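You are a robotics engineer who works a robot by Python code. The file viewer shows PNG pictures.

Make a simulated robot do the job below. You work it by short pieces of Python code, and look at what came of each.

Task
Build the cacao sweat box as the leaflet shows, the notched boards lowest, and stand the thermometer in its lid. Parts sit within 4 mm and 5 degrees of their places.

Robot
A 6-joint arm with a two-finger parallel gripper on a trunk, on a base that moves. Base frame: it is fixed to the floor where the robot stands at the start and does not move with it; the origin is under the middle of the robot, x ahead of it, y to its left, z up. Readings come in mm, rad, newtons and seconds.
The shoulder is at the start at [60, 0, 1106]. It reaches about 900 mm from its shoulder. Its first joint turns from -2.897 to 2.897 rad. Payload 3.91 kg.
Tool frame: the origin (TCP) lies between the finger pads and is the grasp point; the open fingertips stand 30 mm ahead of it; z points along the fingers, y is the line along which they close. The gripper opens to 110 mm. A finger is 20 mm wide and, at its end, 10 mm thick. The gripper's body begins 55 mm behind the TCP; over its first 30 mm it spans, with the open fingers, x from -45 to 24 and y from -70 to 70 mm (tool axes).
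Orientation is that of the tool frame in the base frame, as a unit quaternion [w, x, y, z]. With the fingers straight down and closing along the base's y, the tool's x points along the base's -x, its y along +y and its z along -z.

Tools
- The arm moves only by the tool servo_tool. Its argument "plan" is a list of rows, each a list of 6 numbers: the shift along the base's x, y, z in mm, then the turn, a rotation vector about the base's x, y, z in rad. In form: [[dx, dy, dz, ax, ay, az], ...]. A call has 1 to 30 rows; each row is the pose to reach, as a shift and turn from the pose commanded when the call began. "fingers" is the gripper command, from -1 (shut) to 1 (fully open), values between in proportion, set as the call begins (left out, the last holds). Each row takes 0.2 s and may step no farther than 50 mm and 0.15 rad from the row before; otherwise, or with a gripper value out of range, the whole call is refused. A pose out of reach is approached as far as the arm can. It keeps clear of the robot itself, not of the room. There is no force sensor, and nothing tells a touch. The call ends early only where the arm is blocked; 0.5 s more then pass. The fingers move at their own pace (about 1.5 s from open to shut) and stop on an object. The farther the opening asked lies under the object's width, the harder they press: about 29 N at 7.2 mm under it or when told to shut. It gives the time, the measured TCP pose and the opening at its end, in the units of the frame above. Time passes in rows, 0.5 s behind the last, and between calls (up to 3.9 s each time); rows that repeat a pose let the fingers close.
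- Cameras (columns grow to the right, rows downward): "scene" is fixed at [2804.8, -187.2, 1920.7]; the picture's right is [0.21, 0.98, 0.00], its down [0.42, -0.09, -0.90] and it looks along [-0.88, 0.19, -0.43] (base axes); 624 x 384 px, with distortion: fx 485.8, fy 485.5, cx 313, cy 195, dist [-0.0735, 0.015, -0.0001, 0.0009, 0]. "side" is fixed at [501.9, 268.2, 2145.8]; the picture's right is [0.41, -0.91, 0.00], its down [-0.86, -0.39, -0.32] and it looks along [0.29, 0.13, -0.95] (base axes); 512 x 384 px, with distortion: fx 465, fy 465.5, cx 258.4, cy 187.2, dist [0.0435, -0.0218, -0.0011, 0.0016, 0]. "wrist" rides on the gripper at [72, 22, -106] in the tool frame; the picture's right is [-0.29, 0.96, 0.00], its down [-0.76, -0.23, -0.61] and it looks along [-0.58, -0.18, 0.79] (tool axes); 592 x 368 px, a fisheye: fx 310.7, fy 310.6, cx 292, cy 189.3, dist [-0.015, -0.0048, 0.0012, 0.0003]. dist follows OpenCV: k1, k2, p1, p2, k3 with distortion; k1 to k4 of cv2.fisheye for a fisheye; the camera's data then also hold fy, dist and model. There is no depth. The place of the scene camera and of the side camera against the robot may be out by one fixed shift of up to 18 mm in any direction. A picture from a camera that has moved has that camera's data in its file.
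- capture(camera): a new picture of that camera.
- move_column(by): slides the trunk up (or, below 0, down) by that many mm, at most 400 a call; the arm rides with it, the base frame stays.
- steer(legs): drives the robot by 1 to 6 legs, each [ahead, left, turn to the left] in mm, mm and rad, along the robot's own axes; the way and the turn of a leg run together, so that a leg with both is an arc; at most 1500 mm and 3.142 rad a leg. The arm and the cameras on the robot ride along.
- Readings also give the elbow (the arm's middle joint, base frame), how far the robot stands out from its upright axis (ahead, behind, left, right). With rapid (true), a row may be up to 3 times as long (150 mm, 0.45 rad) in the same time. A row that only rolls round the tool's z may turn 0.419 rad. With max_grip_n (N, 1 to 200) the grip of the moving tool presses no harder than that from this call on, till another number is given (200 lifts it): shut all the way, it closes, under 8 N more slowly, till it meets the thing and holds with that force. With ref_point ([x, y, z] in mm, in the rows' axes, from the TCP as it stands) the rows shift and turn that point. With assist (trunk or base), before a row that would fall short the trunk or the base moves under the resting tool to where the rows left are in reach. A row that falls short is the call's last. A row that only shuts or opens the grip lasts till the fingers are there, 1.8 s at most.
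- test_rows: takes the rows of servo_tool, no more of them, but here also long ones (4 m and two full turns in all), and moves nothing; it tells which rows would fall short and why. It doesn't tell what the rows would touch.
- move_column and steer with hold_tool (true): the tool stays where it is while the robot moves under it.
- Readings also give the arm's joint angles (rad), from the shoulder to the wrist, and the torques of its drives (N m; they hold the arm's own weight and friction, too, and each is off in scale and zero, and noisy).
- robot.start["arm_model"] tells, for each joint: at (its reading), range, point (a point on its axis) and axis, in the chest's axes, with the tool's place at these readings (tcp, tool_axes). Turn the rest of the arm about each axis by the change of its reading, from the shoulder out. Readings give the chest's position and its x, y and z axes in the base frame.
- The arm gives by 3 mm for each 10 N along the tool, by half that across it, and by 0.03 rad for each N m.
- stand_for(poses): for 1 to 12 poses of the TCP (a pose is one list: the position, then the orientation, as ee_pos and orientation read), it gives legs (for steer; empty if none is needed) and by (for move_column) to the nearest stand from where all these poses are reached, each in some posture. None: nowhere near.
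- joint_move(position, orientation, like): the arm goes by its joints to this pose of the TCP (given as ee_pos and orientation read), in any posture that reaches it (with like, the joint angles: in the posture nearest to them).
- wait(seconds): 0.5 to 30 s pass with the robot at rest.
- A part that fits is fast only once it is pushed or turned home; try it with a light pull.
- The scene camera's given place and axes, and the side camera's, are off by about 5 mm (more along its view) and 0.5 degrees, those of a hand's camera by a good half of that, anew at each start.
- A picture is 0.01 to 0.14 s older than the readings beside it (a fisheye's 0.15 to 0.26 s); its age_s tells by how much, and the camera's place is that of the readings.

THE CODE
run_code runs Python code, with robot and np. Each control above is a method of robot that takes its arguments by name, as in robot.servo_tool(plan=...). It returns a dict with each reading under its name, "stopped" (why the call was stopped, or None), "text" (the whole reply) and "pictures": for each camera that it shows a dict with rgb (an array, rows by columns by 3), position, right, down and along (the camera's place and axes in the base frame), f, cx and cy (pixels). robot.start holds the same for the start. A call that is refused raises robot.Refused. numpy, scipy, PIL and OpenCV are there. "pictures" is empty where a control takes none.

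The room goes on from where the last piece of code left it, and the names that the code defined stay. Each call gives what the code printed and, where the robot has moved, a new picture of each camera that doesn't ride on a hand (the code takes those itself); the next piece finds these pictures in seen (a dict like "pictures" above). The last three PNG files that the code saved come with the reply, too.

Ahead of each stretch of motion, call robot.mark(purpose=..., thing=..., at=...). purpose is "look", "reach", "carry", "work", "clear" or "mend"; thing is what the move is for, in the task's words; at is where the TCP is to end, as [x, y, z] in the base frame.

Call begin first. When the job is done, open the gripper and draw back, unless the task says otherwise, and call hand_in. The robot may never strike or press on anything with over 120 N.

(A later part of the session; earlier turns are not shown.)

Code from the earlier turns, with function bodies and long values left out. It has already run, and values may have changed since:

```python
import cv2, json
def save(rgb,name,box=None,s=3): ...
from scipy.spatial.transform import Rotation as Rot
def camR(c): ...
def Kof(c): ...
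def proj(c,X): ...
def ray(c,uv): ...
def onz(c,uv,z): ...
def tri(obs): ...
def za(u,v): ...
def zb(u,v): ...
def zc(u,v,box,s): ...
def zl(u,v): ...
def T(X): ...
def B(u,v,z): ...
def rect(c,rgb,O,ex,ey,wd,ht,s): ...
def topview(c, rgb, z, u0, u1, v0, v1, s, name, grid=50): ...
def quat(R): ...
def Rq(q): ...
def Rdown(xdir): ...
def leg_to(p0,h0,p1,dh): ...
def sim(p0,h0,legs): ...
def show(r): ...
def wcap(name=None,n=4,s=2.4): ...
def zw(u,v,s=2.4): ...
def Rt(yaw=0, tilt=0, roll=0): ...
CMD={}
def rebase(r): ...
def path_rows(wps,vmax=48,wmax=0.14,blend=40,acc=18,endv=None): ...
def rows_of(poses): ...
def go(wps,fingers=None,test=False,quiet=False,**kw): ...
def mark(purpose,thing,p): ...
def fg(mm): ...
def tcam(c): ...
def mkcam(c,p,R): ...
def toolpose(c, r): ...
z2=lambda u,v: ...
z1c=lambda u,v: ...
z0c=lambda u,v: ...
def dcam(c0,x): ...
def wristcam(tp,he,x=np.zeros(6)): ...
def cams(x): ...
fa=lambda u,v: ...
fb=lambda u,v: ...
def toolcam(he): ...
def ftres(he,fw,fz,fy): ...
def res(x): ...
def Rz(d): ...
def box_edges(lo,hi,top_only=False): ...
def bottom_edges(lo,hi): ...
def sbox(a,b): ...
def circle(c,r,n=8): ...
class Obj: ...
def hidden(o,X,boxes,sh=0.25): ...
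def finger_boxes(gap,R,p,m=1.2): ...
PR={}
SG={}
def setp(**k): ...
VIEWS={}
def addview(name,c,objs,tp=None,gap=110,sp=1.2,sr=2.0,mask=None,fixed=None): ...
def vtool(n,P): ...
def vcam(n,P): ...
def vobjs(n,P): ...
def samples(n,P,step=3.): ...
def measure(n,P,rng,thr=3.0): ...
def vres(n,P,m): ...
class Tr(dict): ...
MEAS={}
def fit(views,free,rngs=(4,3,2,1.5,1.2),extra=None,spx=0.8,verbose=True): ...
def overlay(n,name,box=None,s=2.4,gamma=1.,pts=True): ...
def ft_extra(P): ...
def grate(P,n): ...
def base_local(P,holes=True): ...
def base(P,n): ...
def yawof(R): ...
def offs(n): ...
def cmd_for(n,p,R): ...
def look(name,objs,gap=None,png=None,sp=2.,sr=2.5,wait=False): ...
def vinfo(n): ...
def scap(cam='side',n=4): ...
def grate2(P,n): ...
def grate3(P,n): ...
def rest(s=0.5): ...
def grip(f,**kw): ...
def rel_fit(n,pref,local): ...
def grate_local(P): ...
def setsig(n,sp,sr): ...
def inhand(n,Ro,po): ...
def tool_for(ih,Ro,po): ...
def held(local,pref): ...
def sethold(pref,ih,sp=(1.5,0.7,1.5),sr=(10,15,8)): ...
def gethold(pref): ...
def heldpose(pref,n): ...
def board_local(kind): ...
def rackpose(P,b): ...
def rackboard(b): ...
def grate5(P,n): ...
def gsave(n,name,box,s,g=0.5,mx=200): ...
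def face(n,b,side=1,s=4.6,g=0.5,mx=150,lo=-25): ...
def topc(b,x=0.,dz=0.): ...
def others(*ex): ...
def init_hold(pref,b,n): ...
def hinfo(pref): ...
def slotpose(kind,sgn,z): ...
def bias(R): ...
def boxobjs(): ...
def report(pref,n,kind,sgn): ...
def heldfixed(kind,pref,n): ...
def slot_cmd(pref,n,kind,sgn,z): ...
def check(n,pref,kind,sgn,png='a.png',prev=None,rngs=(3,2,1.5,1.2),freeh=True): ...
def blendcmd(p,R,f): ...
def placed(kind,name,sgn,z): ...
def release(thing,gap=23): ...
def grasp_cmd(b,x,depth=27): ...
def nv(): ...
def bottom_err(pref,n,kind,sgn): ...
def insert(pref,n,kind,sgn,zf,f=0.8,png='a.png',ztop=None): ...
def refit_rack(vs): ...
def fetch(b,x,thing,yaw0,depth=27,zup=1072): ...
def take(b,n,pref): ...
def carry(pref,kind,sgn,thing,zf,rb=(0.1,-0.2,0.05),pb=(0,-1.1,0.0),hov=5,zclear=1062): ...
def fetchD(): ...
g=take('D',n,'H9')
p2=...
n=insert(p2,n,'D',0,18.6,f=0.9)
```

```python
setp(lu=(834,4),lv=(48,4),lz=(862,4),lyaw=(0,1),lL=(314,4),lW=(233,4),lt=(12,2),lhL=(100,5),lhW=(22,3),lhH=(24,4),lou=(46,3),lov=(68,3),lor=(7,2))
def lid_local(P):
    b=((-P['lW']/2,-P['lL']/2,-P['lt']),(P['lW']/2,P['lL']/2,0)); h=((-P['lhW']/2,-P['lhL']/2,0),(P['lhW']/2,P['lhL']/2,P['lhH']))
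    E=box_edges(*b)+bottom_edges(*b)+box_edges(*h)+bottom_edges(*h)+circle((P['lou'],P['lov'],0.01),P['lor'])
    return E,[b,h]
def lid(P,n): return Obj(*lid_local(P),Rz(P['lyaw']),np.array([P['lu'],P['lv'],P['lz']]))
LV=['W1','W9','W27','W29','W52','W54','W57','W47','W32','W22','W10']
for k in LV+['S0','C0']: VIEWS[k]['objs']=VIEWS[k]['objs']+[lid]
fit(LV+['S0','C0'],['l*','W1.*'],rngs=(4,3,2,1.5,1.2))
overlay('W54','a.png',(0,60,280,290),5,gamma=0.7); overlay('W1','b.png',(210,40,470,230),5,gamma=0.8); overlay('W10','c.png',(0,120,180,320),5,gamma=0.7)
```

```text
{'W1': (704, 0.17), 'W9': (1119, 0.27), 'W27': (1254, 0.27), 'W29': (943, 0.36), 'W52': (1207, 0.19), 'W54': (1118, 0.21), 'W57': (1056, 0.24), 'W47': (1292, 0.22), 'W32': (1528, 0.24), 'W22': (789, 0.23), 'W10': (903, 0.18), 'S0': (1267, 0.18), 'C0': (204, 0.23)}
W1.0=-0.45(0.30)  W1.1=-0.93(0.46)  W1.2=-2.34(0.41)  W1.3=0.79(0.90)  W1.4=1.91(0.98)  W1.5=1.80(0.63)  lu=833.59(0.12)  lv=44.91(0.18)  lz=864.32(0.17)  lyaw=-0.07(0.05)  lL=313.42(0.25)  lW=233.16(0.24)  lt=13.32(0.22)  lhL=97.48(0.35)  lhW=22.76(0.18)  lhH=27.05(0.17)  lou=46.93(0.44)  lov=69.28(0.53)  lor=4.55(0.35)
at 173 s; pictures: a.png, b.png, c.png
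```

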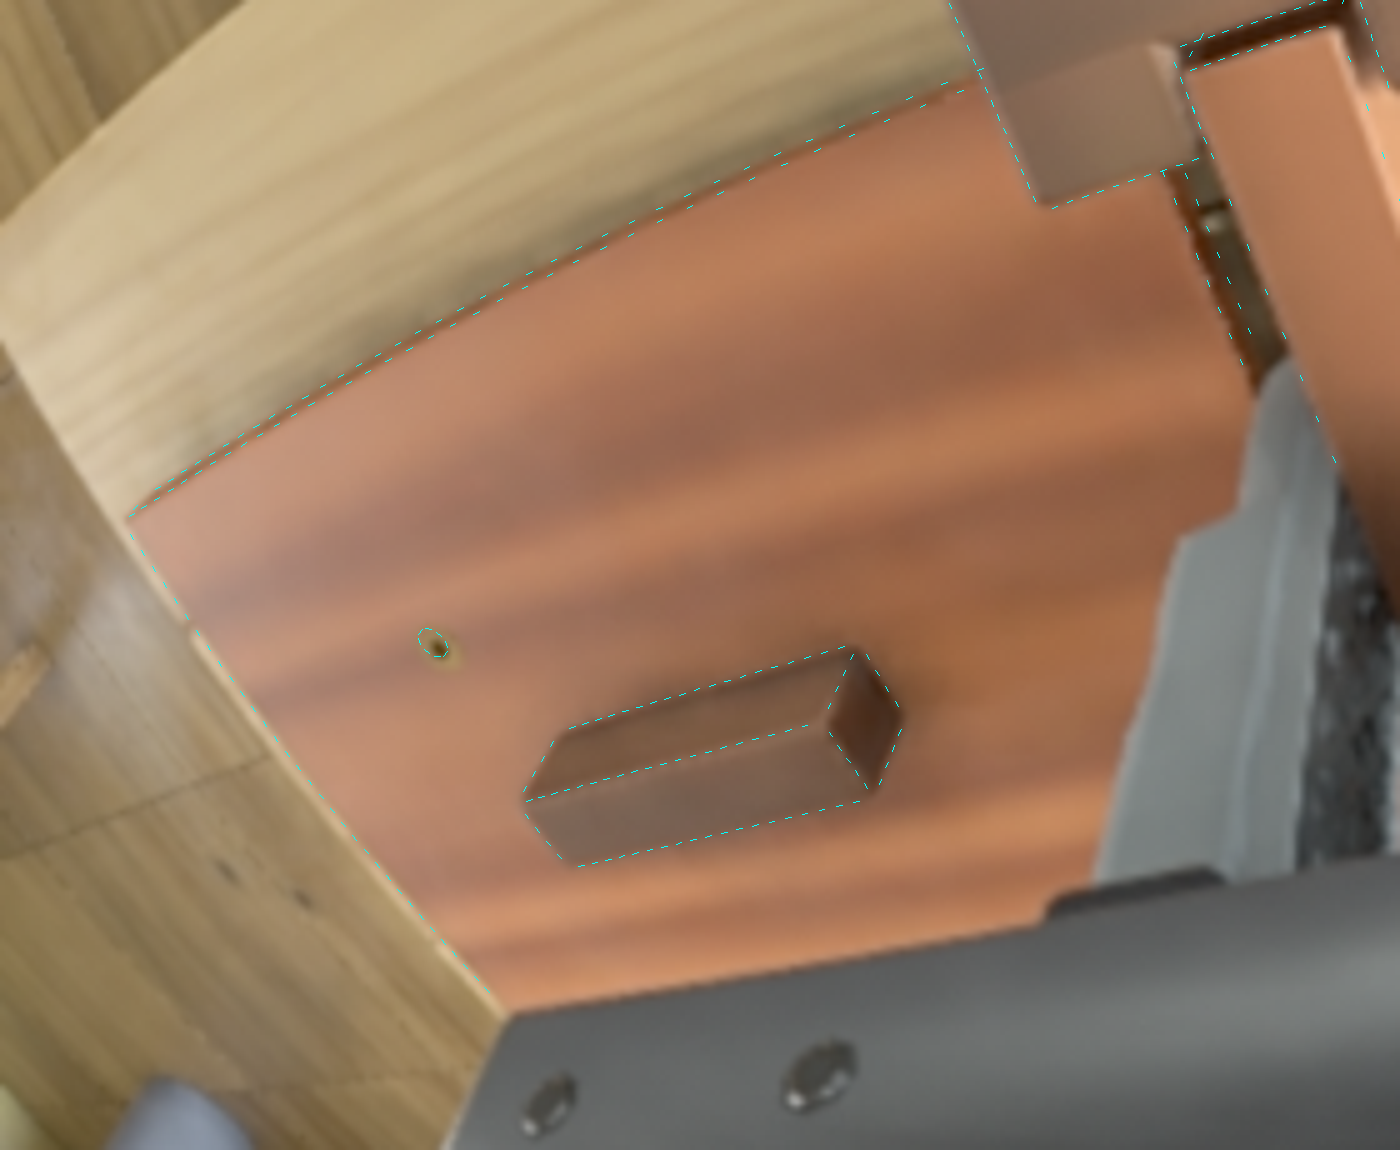

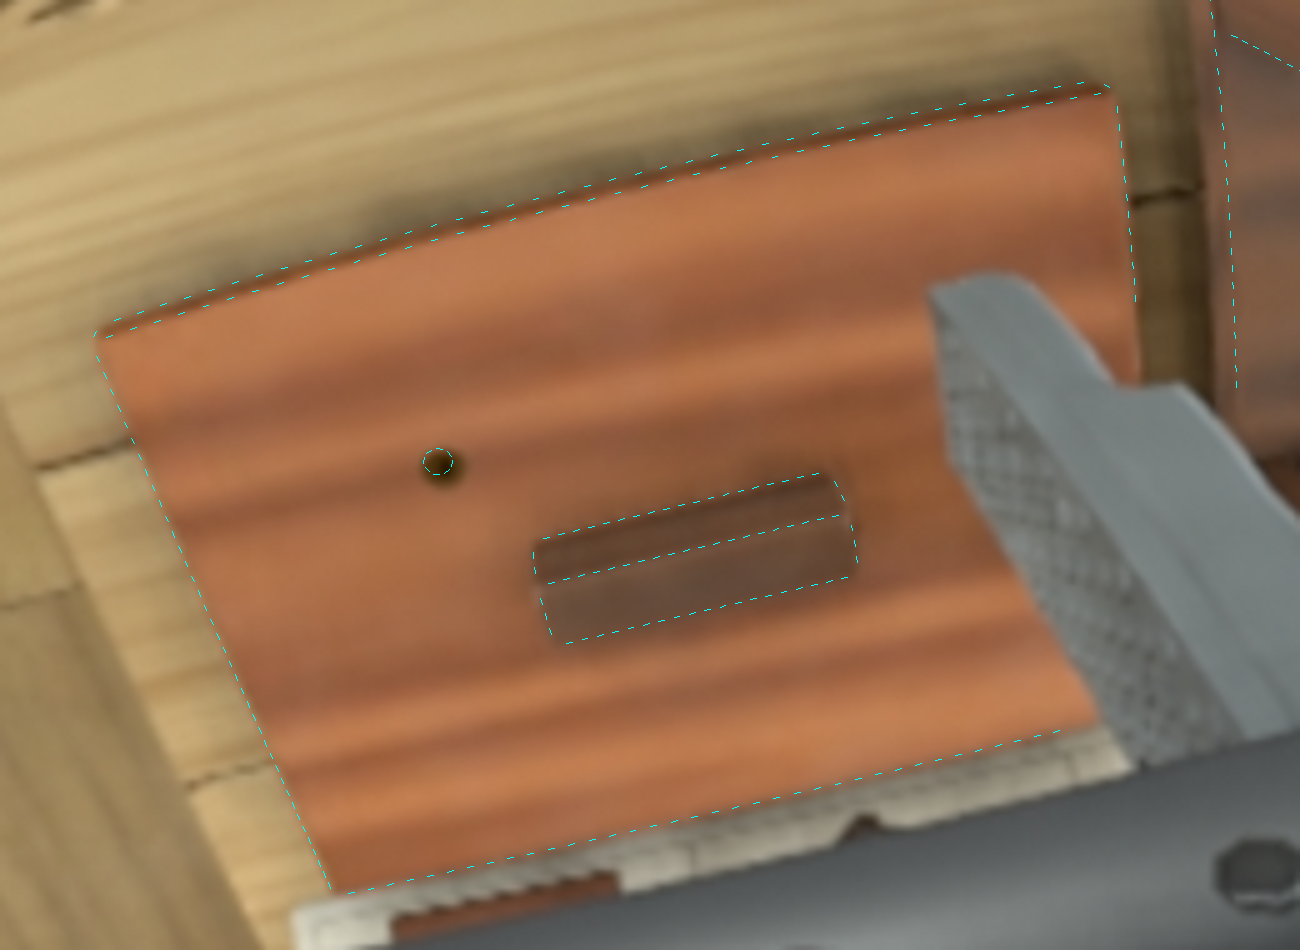

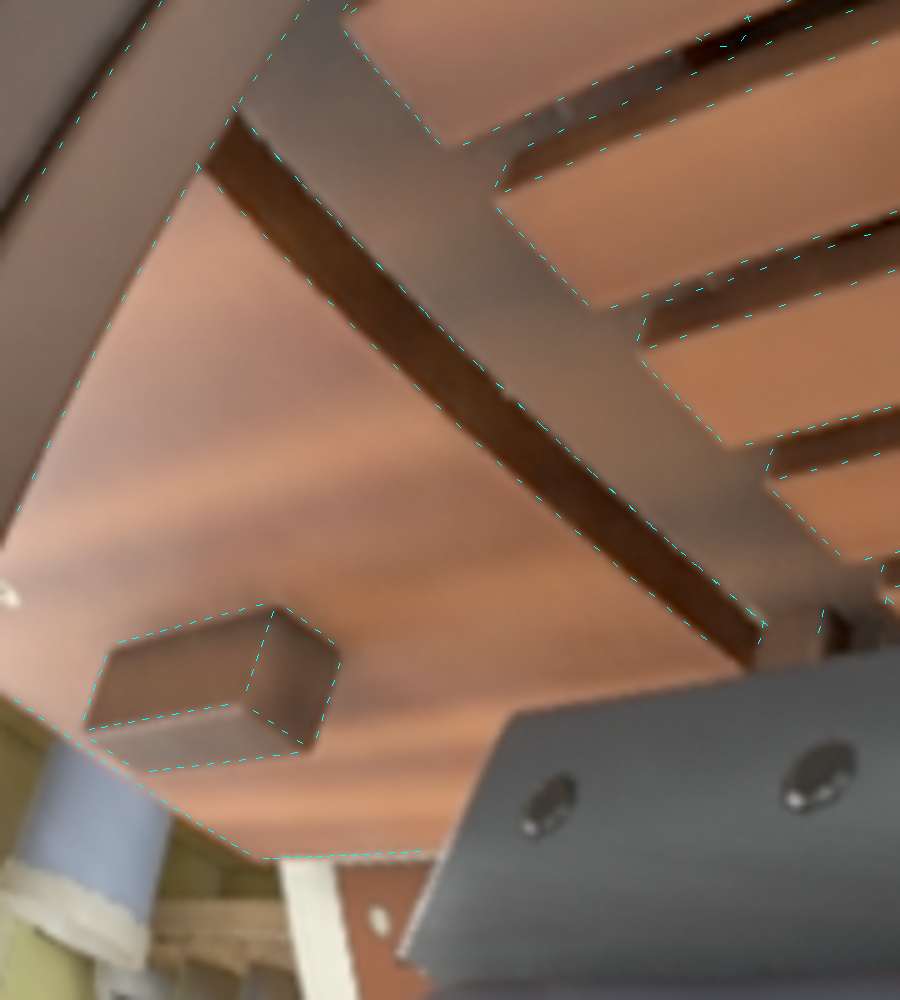

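```python
release('the divider',24); placed('D','P9',0,18.3)
tgt=np.array([PR['lu'],PR['lv'],PR['lz']+35]); R=Rot.from_rotvec(-np.radians([0.1,-0.1,0])).as_matrix()@Rt(90+PR['lyaw'])
p=tgt-[0,-1,0.3]; p0=CMD['p'].copy()
mark('reach','the lid',p)
r=go([(p0+[0,0,45],CMD['R'],30)],quiet=True,endv=25) if False else None
wps=[(p0+[0,0,45],CMD['R'],30),(p0+[-5,35,64],Rt(10)),((850,-50,1072),Rt(80)),(p+[0,0,110],R),(p+[0,0,45],R,25),(p,R,14)]
t=go(wps,test=True)
if 'every row' in t['text']:
    r=go(wps,fingers=fg(44),blend=30,endv=6,wmax=0.145); r=rest(); n=nv()
    look(n,boxobjs()+[lid],sp=1.0,sr=1.6)
    fit([n],[n+'.*'],rngs=(5,4,3,2,1.5,1.2),verbose=False); vinfo(n); overlay(n,'a.png',gamma=0.8); print(np.median(np.abs(vres(n,PR,MEAS[n]))))
```

```text
t 173.4 stop None tcp [ 924.7 -302.3 1013. ] yaw -0.42 tilt(u,v) -0.13 0.56 gap 23.5 base [1384.3 -381.5] -2.314
   j [0.201, 0.497, 0.0, 1.7, -0.01, 0.939, -0.188] tq [-0.4, -13.05, -0.38, -4.97, -0.02, -0.06, -0.03] trunk [-546.0, 44.0]
   read-cmd [-1.2 -0.3 -0.1]
21 rows: every row is in reach
t 178.8 stop None tcp [833.4  45.8 899.8] yaw 89.84 tilt(u,v) -0.15 0.07 gap 43.6 base [1384.3 -381.5] -2.314
   j [0.724, 1.269, 0.0, 0.628, 0.002, 1.239, -2.29] tq [-0.55, -22.96, -0.22, -6.78, -0.01, 0.07, 0.01] trunk [-546.0, 44.0]
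   read-cmd [-0.2 -0.1  0.8] [0.17, 0.05, -0.09]
W60 tool [833.4  44.  899.4] yaw 89.82 tilt [-0.18, 0.01] est-cmd [-0.2 -1.9  0.4] [0.11, 0.08, -0.11] read-cmd [ 0.7 -0.8  1. ]
0.2839617883504273
at 179 s; pictures: scene, side, a.png
```

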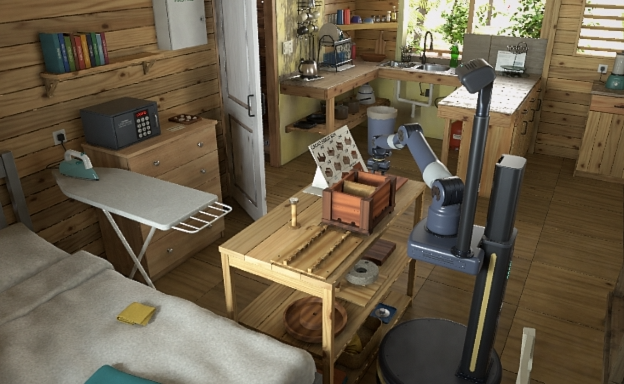

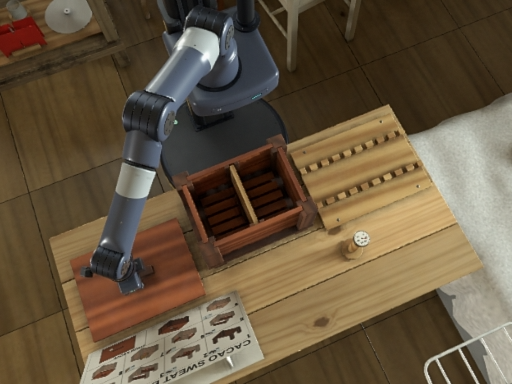

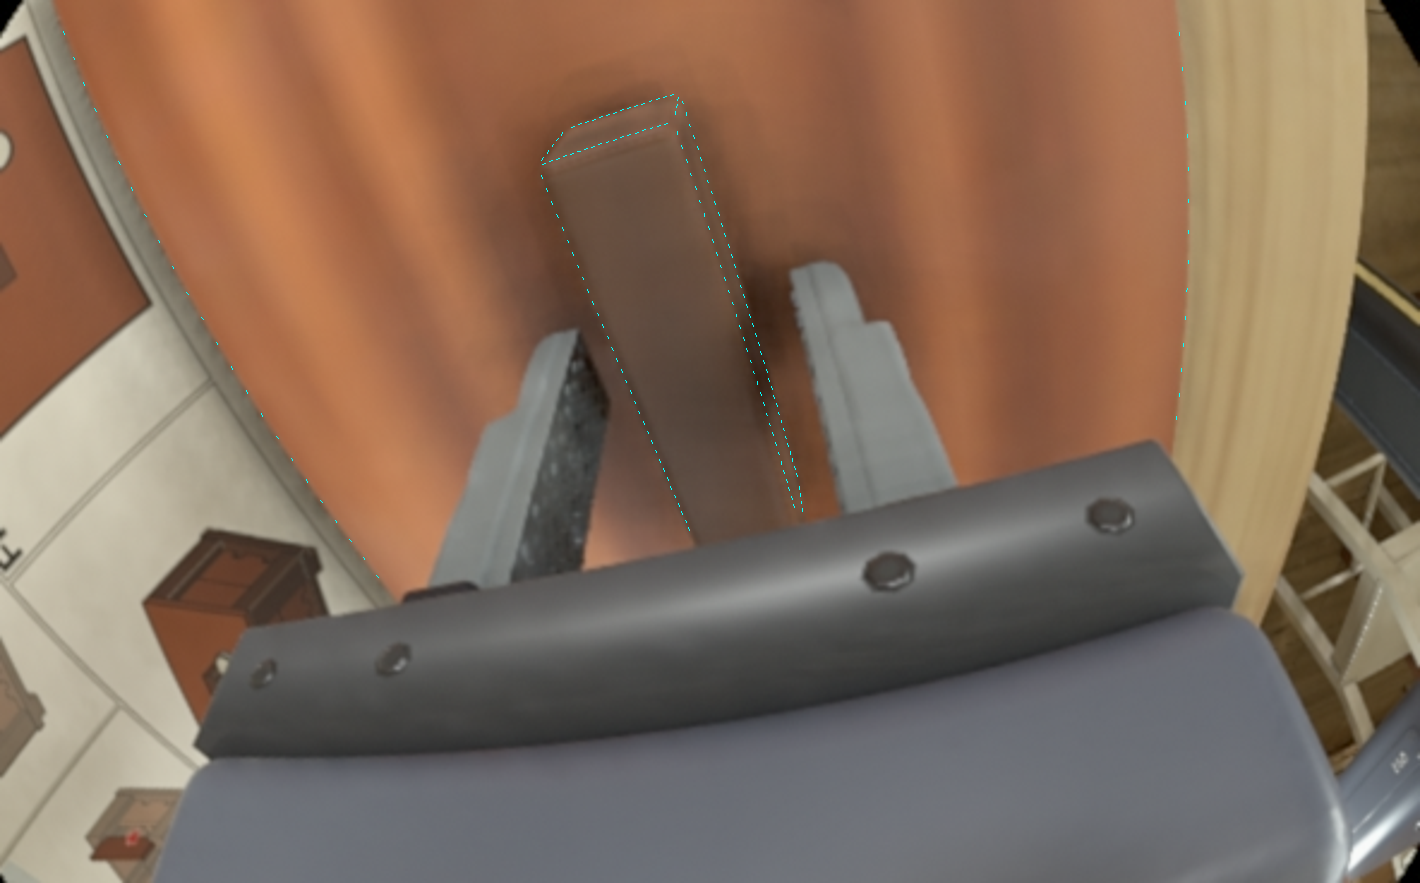

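```python
addview('S60',dict(rgbf=scap(n=6)),boxobjs(),fixed='S')
SG['P9.z']=(0,3); SG['P9.a']=(0,3); SG['P9.c']=(0,3); SG['P9.l']=(0,2)
fit(['S60'],['P9*'],rngs=(1.5,1.2)); overlay('S60','b.png',(165,125,335,285),7,gamma=0.7)
r=grip(-1)
R0,p0_=inhand(n,Rz(PR['lyaw']),np.array([PR['lu'],PR['lv'],PR['lz']])); print(p0_)
sethold('HL',(R0,p0_),sp=(1,1,0.7),sr=(5,6,5)); n2=nv()
look(n2,[held(lid_local,'HL')],sp=1,sr=1.6)
fit([n2],['HL.*'],rngs=(3,2,1.5,1.2)); print(gethold('HL')[1])
def lidpose(dz): return Rz(PR['byaw']),np.array([PR['bu'],PR['bv'],PR['bz']+PR['bh']+12.5+dz])
pS,RS=tool_for(gethold('HL'),*lidpose(22)); print(pS)
pC=pS-[0,-0.5,0]; RC=Rot.from_rotvec(-np.radians([0.1,-0.05,-0.05])).as_matrix()@RS; p0=CMD['p'].copy()
wps=[(p0+[3,2,30],CMD['R'],14),(p0+[25,4,pC[2]+18-p0[2]],RC),(pC+[-3,20,16],RC),(pC,RC,12)]
t=go(wps,test=True)
```

```text
{'S60': (587, 0.25)}
P9.a=-0.11(2.79)  P9.c=0.84(0.66)  P9.z=-0.04(2.96)  P9.y=-0.07(0.31)  P9.l=-0.08(0.38)
t 180.3 stop None tcp [833.5  45.8 899.9] yaw 89.84 tilt(u,v) 0.00 0.00 gap 23.7 base [1384.3 -381.5] -2.314
   j [0.724, 1.271, 0.0, 0.625, 0.0, 1.246, -2.292] tq [-0.91, -22.76, -0.57, -6.74, 0.21, -0.06, 0.03] trunk [-546.0, 44.0]
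   read-cmd [-0.1 -0.1  0.9]
[ 0.9  0.3 35.1]
{'W61': (123, 0.11)}
HL.0=0.05(0.12)  HL.1=-0.42(0.08)  HL.2=-0.05(0.14)  HL.3=0.84(1.23)  HL.4=0.00(2.82)  HL.5=2.40(2.20)
[ 0.9 -0.1 35. ]
[ 893.2 -303.2 1083.8]
17 rows: every row is in reach
at 180 s; pictures: scene, side, b.png
```

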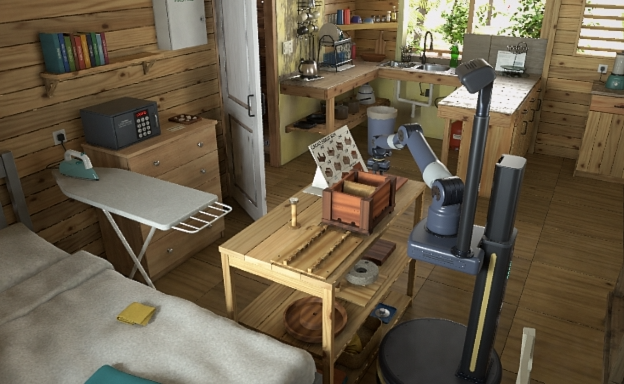

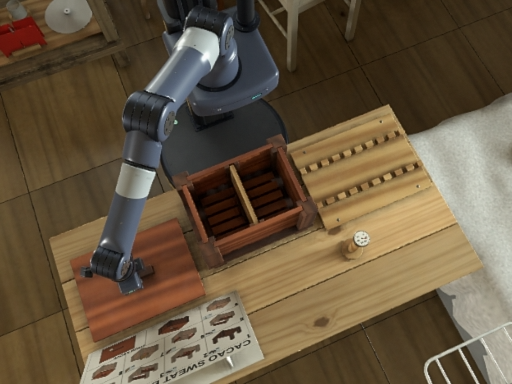

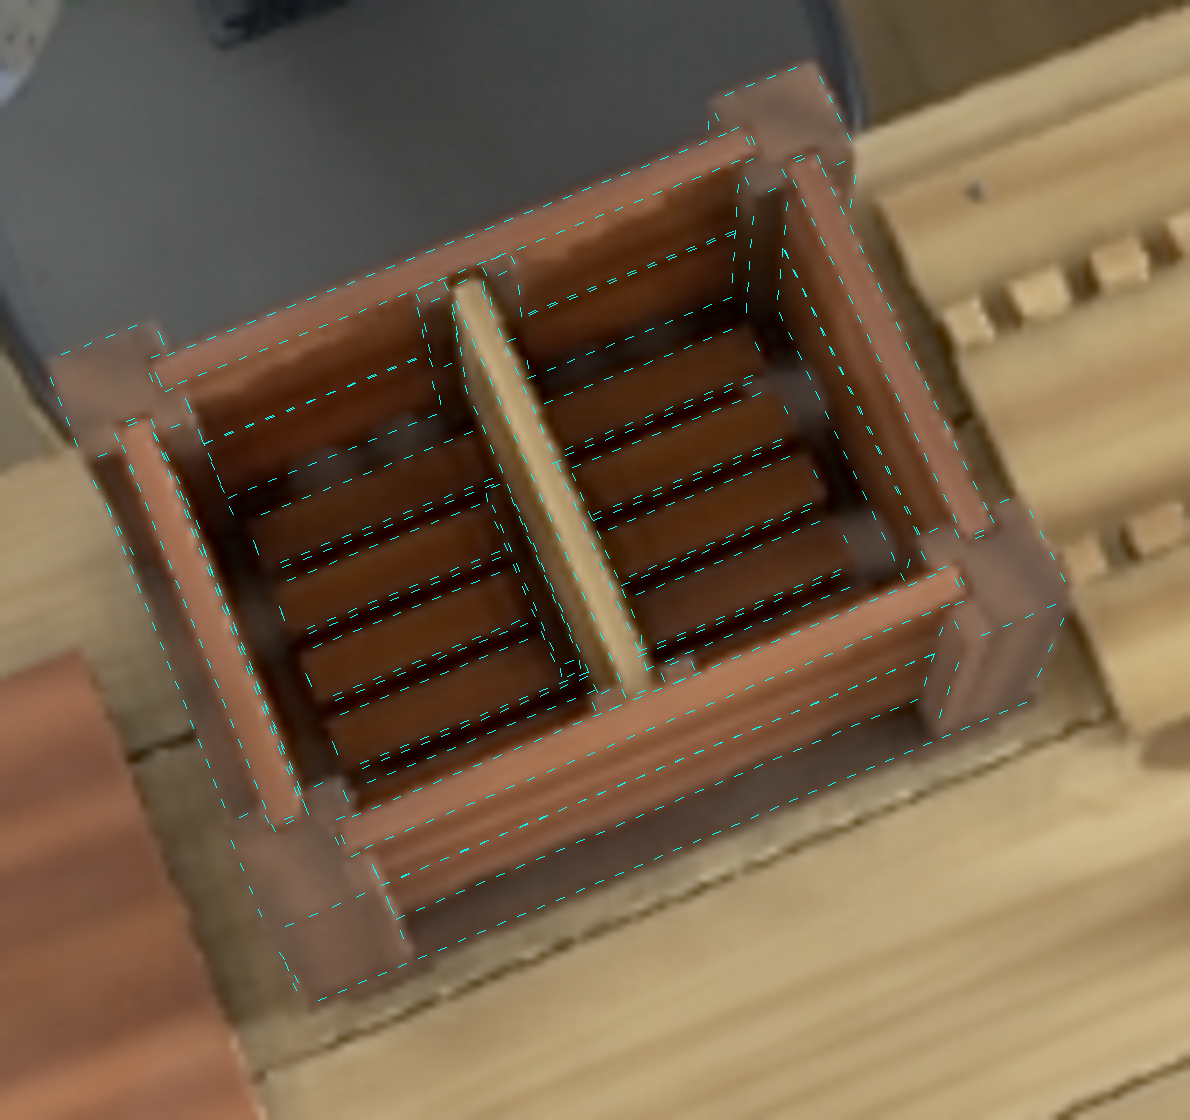

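```python
mark('carry','the lid',pS-[0,0,22])
r=go(wps,blend=30,endv=5,vmax=42); r=rest(); n=nv()
sethold('HLb',gethold('HL'),sp=(1,0.5,1),sr=(5,15,4))
look(n,[held(lid_local,'HLb')],sp=0.8,sr=1.6)
fit([n],['HLb.*'],rngs=(4,3,2,1.5,1.2)); vinfo(n); overlay(n,'a.png',gamma=0.8)
def lidrep(pref,n):
    Ro,po=heldpose(pref,n); Rs,ps=lidpose(0); print('lid off',(po-ps).round(2).tolist(),np.degrees(Rot.from_matrix(Rs.T@Ro).as_rotvec()).round(2).tolist())
lidrep('HLb',n)
nl=n
addview('S62',dict(rgbf=scap(n=6)),[lambda P,m:held(lid_local,'HLb')(P,nl)]+boxobjs(),fixed='S'); overlay('S62','b.png',(165,120,335,285),7,gamma=0.7)
addview('C62',dict(rgbf=scap('scene',n=6)),[lambda P,m:held(lid_local,'HLb')(P,nl)]+boxobjs(),fixed='C'); overlay('C62','c.png',(310,140,410,245),10,gamma=0.7)
```

```text
t 185.0 stop None tcp [ 892.6 -304.3 1083.2] yaw 90.20 tilt(u,v) -0.04 0.11 gap 23.7 base [1384.3 -381.5] -2.314
   j [0.187, 0.457, 0.0, 1.506, -0.002, 1.176, -1.759] tq [-0.07, -16.15, -0.64, -8.48, 0.05, -0.02, -0.01] trunk [-546.0, 44.0]
   read-cmd [-0.6 -1.6 -0.6] [0.2, -0.14, 0.22]
{'W62': (120, 0.1)}
HLb.0=0.01(0.11)  HLb.1=0.07(0.07)  HLb.2=-0.21(0.14)  HLb.3=-0.92(1.17)  HLb.4=0.12(3.08)  HLb.5=0.79(1.99)
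W62 tool [ 893.8 -304.1 1083.7] yaw 90.14 tilt [-0.03, 0.06] est-cmd [ 0.6 -1.4 -0.2] [0.15, -0.15, 0.16] read-cmd [ 0.6 -1.4 -0.2]
lid off [0.73, -0.85, 22.05] [0.06, -0.15, 0.16]
at 186 s; pictures: scene, side, a.png, b.png, c.png
```

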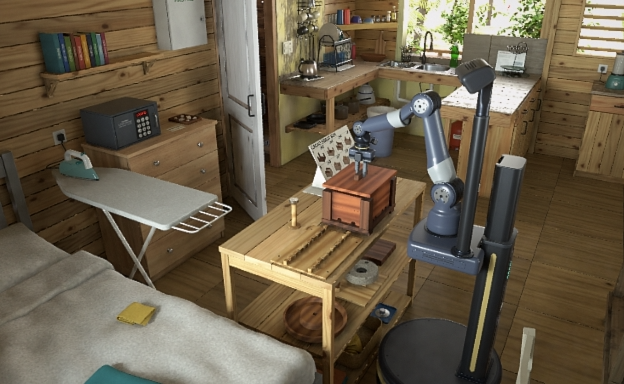

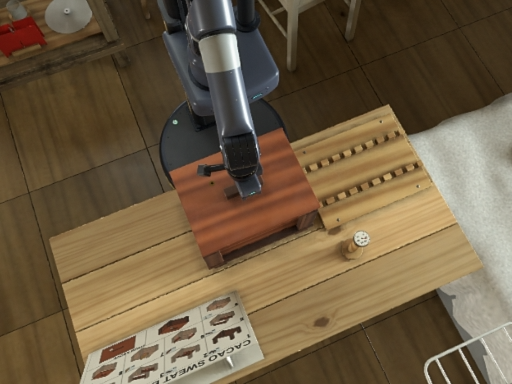

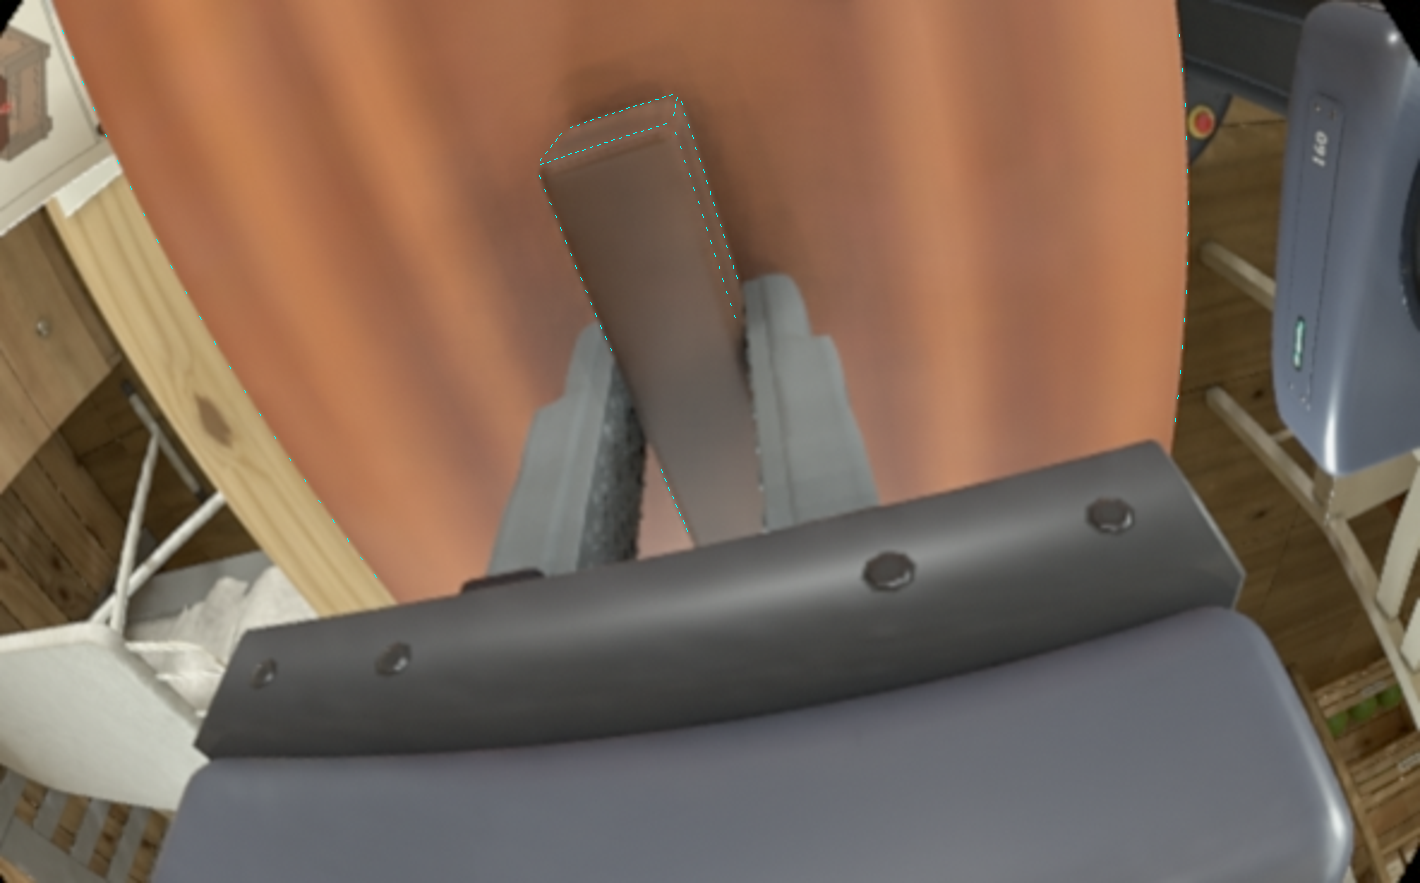

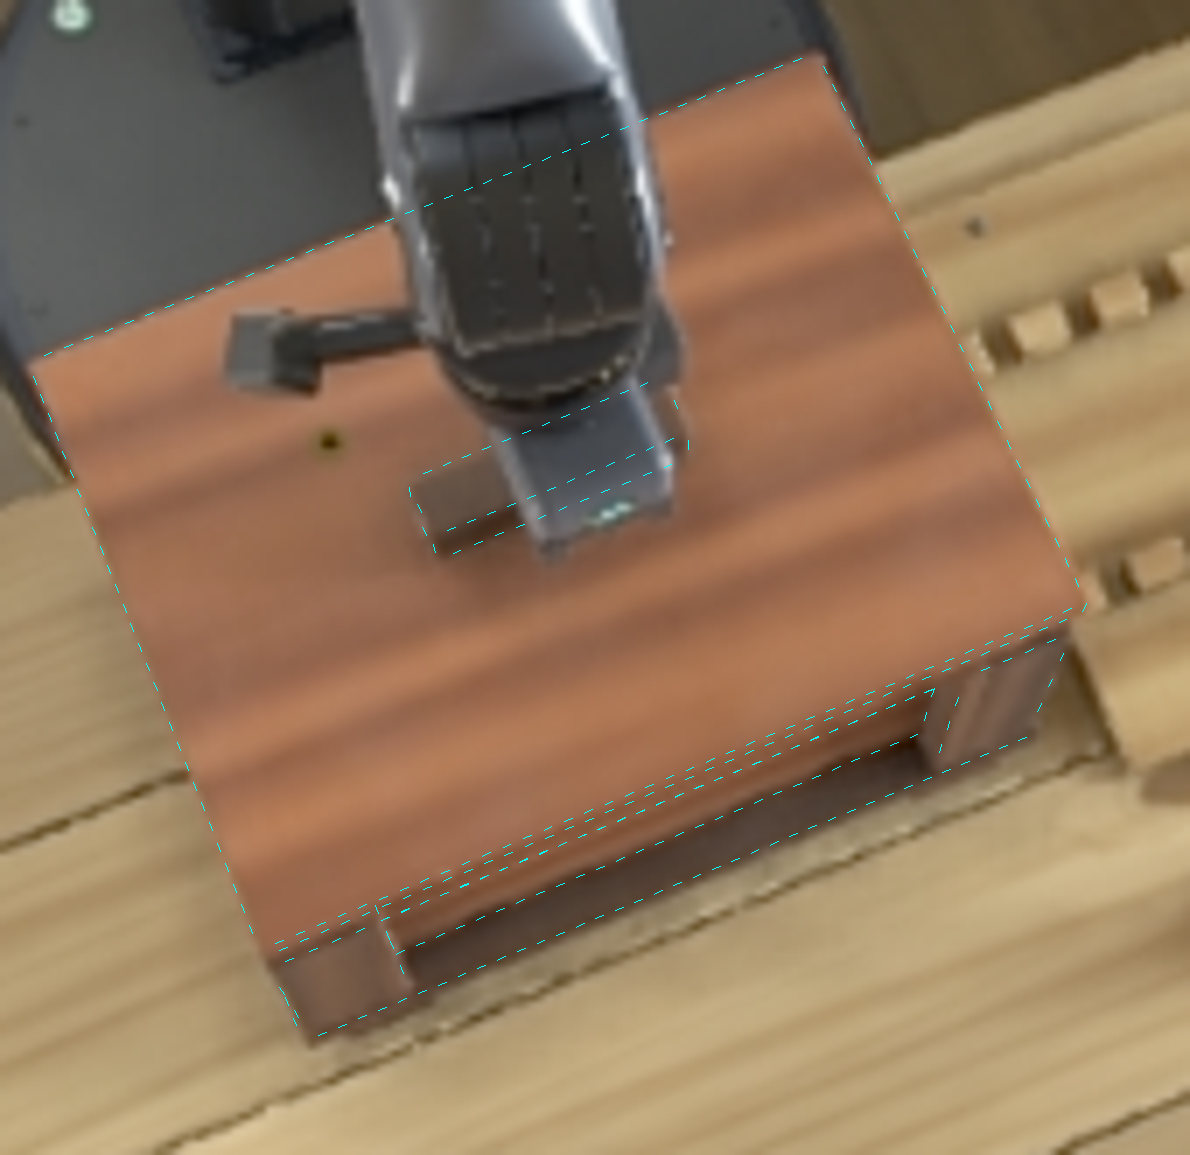

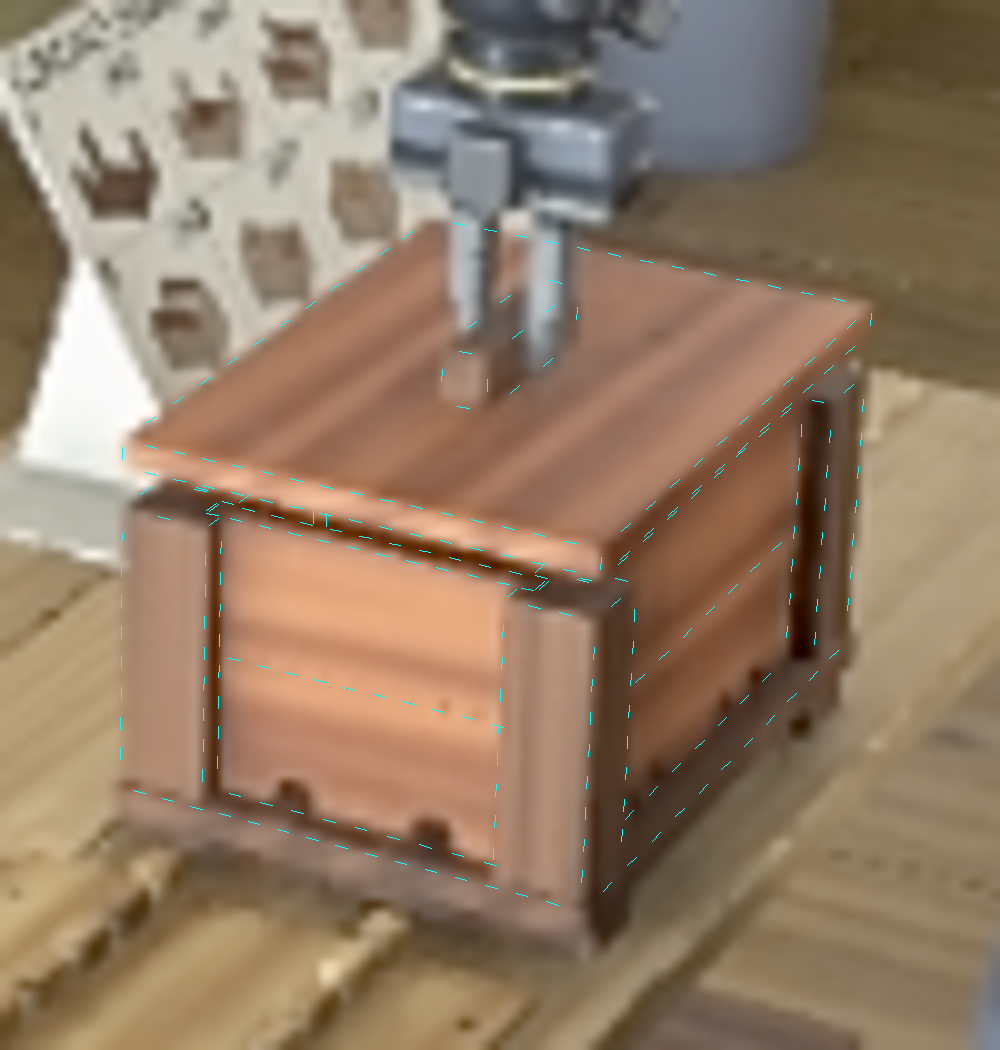

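```python
Ro,po=heldpose('HLb',nl)
setp(mu=(po[0],3),mv=(po[1],3),mz=(po[2],0.7),myaw=(yawof(Ro),1))
def lid2(P,n): return Obj(*lid_local(P),Rz(P['myaw']),np.array([P['mu'],P['mv'],P['mz']]))
msk=np.ones((384,512),np.uint8); cv2.fillPoly(msk,[np.array([(210,110),(256,110),(266,195),(243,205),(220,200),(192,178),(192,160),(218,158)])],0)
VIEWS['S62']['objs']=[lid2]+boxobjs(); VIEWS['S62']['mask']=msk
fit(['S62'],['mu','mv','myaw'],rngs=(1.5,1.2))
d=np.array([PR['bu']-PR['mu'],PR['bv']-PR['mv']]); d2=np.array([PR['bu'],PR['bv']])-po[:2]; print(d,d2)
dd=(d+d2)/2
p=CMD['p']+np.r_[dd,-22.3]; R=CMD['R']
r=go([(p+[0,0,18],R,3),(p+[0,0,4],R,5),(p,R,3)],blend=0,endv=2); r=rest(); n=nv()
sethold('HLc',gethold('HLb'),sp=(1,0.5,1),sr=(5,15,4))
look(n,[held(lid_local,'HLc')],sp=0.8,sr=1.6)
fit([n],['HLc.*'],rngs=(4,3,2,1.5,1.2)); vinfo(n); lidrep('HLc',n)
Ro,po=heldpose('HLc',n); setp(mu=(po[0],3),mv=(po[1],3),mz=(po[2],3),myaw=(yawof(Ro),1))
addview('S63',dict(rgbf=scap(n=6)),[lid2]+boxobjs(),fixed='S',mask=msk); addview('C63',dict(rgbf=scap('scene',n=6)),[lid2]+boxobjs(),fixed='C')
fit(['S63','C63'],['mu','mv','mz','myaw'],rngs=(1.5,1.2)); print(PR['mu']-PR['bu'],PR['mv']-PR['bv'],PR['mz']-PR['bz']-PR['bh'])
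overlay('C63','c.png',(310,140,410,245),10,gamma=0.7)
```

```text
{'S62': (145, 0.26)}
mu=893.75(0.50)  mv=-303.11(0.31)  myaw=0.13(0.19)
[-0.8  0.8] [-0.7  0.8]
t 186.9 stop None tcp [ 891.4 -301.7 1064.2] yaw 90.09 tilt(u,v) 0.11 0.04 gap 23.7 base [1384.3 -381.5] -2.314
   j [0.19, 0.489, 0.0, 1.525, 0.0, 1.126, -1.761] tq [0.13, -12.3, -0.44, -6.52, -0.15, -0.26, -0.08] trunk [-546.0, 44.0]
   read-cmd [-1.   0.2  2.7] [0.13, -0.29, 0.11]
{'W63': (119, 0.11)}
HLc.0=0.02(0.11)  HLc.1=-0.00(0.07)  HLc.2=-0.00(0.14)  HLc.3=-0.26(1.16)  HLc.4=-0.77(3.06)  HLc.5=0.16(2.01)
W63 tool [ 893.1 -301.8 1063.7] yaw 90.05 tilt [0.06, -0.02] est-cmd [0.7 0.1 2.1] [0.07, -0.25, 0.07] read-cmd [0.7 0.1 2.1]
lid off [0.08, 1.44, 2.03] [-0.07, -0.26, 0.06]
{'S63': (134, 0.24), 'C63': (156, 0.16)}
mu=892.78(0.51)  mv=-301.72(0.31)  mz=1029.59(0.56)  myaw=0.16(0.19)
-0.1995823042742586 0.5622342340161026 15.26059598290712
at 187 s; pictures: scene, side, c.png
```

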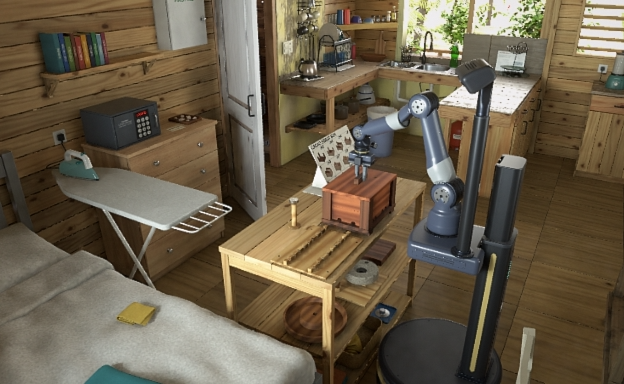

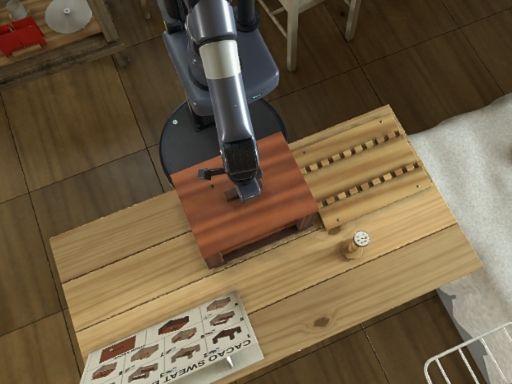

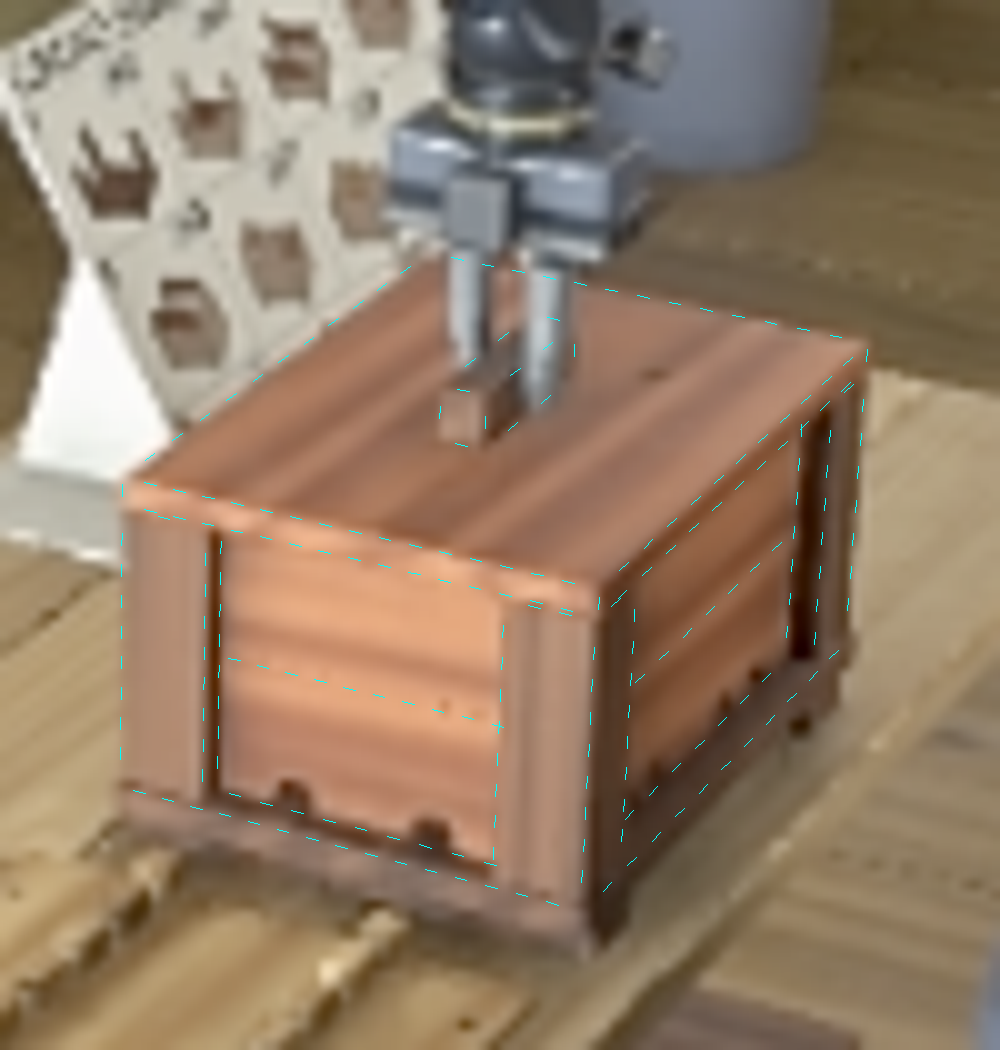

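```python
PR['lt']=14.; PR['mz']=PR['bz']+PR['bh']+14.3
release('the lid',40)
Rth=Rt(10,15); ph=np.array([690,-531,1052.]); p0=CMD['p'].copy()
wps=[(p0+[0,0,40],CMD['R'],30),(p0+[-25,-25,50],Rt(80,2)),((735,-500,1100),Rt(15,14)),(ph,Rth)]
t=go(wps+[((679,-532.5,998),Rth),((679,-532.5,1135),Rth)],test=True)
mark('reach','the thermometer',(679,-532.5,998))
r=go(wps,fingers=fg(62),blend=30,wmax=0.145); r=rest(); n=nv()
look(n,[lid2]+boxobjs(),sp=0.9,sr=1.6,png='a.png'); nh=n
fit([n],[n+'.*'],rngs=(2,1.5,1.2)); vinfo(n)
```

```text
t 188.0 stop None tcp [ 892.1 -303.  1061.4] yaw 90.09 tilt(u,v) 0.11 0.04 gap 40.1 base [1384.3 -381.5] -2.314
   j [0.19, 0.494, 0.0, 1.529, 0.0, 1.121, -1.763] tq [-0.42, -13.8, -0.38, -5.87, -0.07, -0.06, 0.01] trunk [-546.0, 44.0]
   read-cmd [-0.3 -1.1 -0.1]
18 rows: every row is in reach
t 191.4 stop None tcp [ 689.8 -532.4 1051.6] yaw 9.94 tilt(u,v) -14.40 -2.42 gap 61.7 base [1384.3 -381.5] -2.314
   j [-0.236, 0.922, 0.0, 0.857, -0.019, 1.105, 0.07] tq [0.13, -20.11, -0.61, -7.18, 0.13, -0.26, -0.06] trunk [-546.0, 44.0]
   read-cmd [-0.2 -1.4 -0.4] [0.14, -0.22, -0.09]
numpy/_core/fromnumeric.py:3860: RuntimeWarning: Mean of empty slice.
  return _methods._mean(a, axis=axis, dtype=dtype,
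numpy/_core/_methods.py:144: RuntimeWarning: invalid value encountered in scalar divide
  ret = ret.dtype.type(ret / rcount)
{'W64': (0, nan)}
W64.0=0.00(0.90)  W64.1=0.00(0.90)  W64.2=0.00(0.90)  W64.3=0.00(1.60)  W64.4=0.00(1.60)  W64.5=0.00(1.60)
W64 tool [ 689.4 -532.7 1051.7] yaw 9.94 tilt [-14.42, -2.42] est-cmd [-0.6 -1.7 -0.3] [0.14, -0.19, -0.08] read-cmd [-0.6 -1.7 -0.3]
at 192 s; pictures: scene, side, a.png
```

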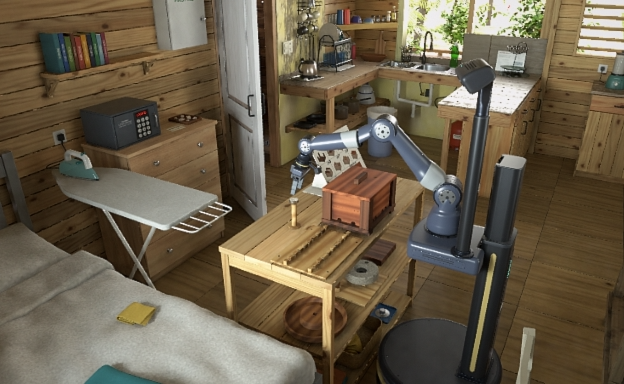

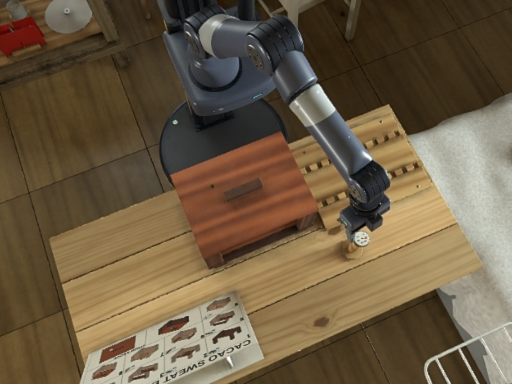

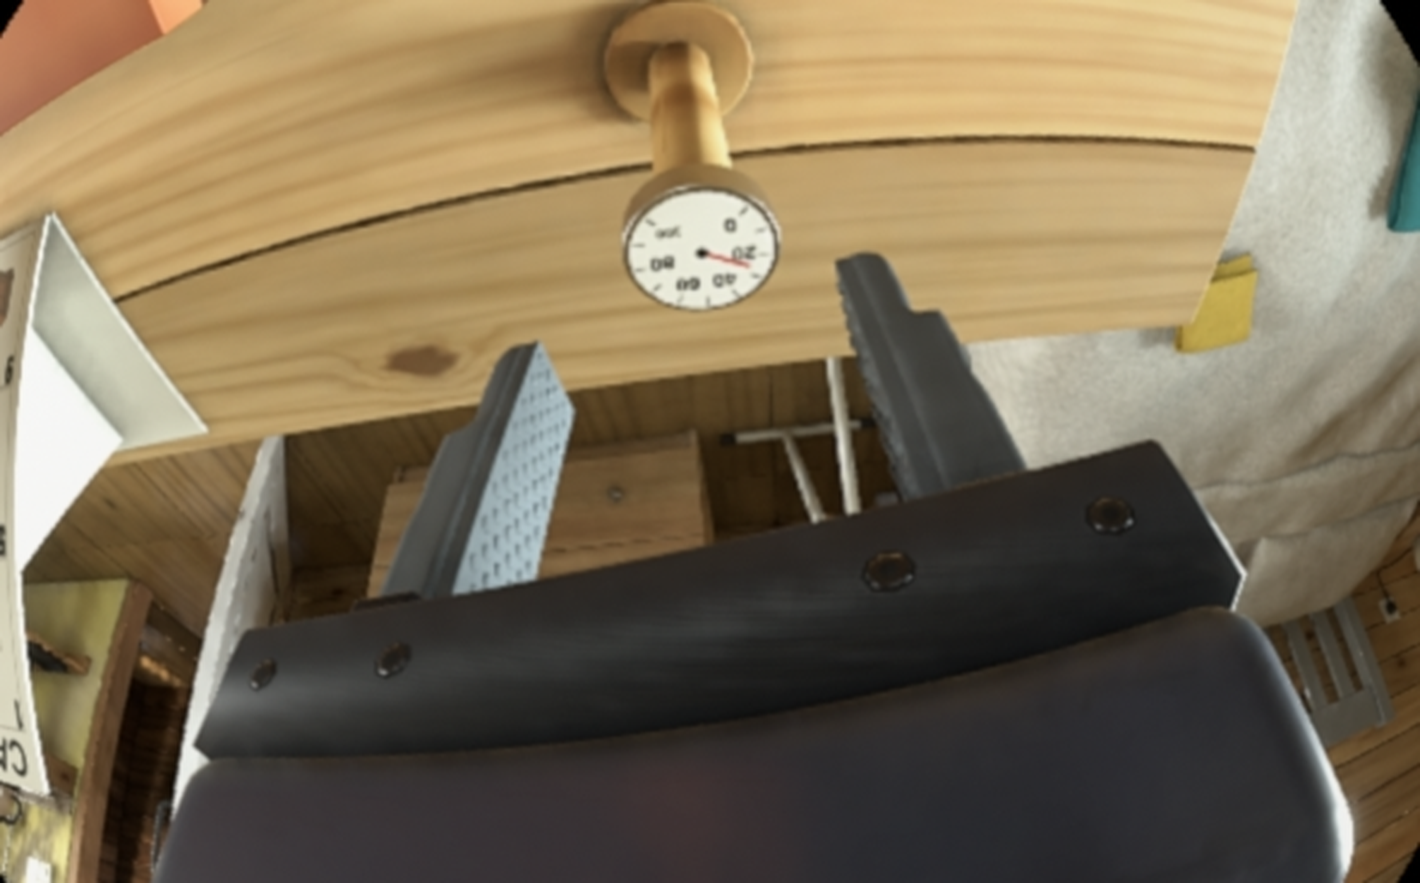

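```python
X,e=tri([(vcam(nh,PR),zw(702,253)),(vcam('S0',PR),zb(995,445)),(vcam('W9',PR),zw(1222,465)),(vcam('W4',PR),zw(1387,244))]); print(X,e)
setp(tu=(X[0],3),tv=(X[1],3),tz=(X[2]-1,3),tr=(20.5,2),th_=(14,3),tf=(19.3,2),ta=(0,1.5),tb=(0,1.5))
def dial_local(P):
    E=circle((0,0,0),P['tf'],16)+circle((0,0,-P['th_']),P['tr'],16)
    r=P['tr']*0.93; Bx=[((-r,-r*0.41,-P['th_']),(r,r*0.41,0)),((-r*0.41,-r,-P['th_']),(r*0.41,r,0)),((-r*.76,-r*.76,-P['th_']),(r*.76,r*.76,0))]
    return E,Bx
def Rab(a,b): return Rot.from_rotvec(np.radians([a,b,0])).as_matrix()
def thermo(P,n): return Obj(*dial_local(P),Rab(P['ta'],P['tb']),np.array([P['tu'],P['tv'],P['tz']]))
TV=[nh,'W9','W4','W27','W52','W59']
for k in TV+['S0','C0']: VIEWS[k]['objs']=VIEWS[k]['objs']+[thermo]
fit(TV+['S0','C0'],['tu','tv','tz','tr','th_','tf','ta','tb',nh+'.*'],rngs=(3,2,1.5,1.2))
overlay(nh,'a.png',(235,0,345,140),8); overlay('W4','b.png',(440,0,592,140),7); overlay('C0','c.png',(275,185,315,235),20)
```

```text
[ 672.1 -538.   977.5] [array([ 1.3, -2.2]), array([0.3, 0.1]), array([0.1, 2.5]), array([-2.1, -3.6])]
{'W64': (48, 0.11), 'W9': (1126, 0.27), 'W4': (577, 0.38), 'W27': (1270, 0.27), 'W52': (1221, 0.19), 'W59': (870, 0.24), 'S0': (1279, 0.17), 'C0': (213, 0.23)}
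W64.0=0.57(0.45)  W64.1=-0.10(0.39)  W64.2=-0.21(0.54)  W64.3=-0.03(1.58)  W64.4=-0.16(1.56)  W64.5=0.05(1.55)  tu=672.28(0.41)  tv=-537.07(0.38)  tz=978.66(0.34)  tr=19.87(0.43)  th_=16.65(0.59)  tf=19.01(0.15)  ta=-0.32(0.68)  tb=0.72(0.73)
at 192 s; pictures: a.png, b.png, c.png
```

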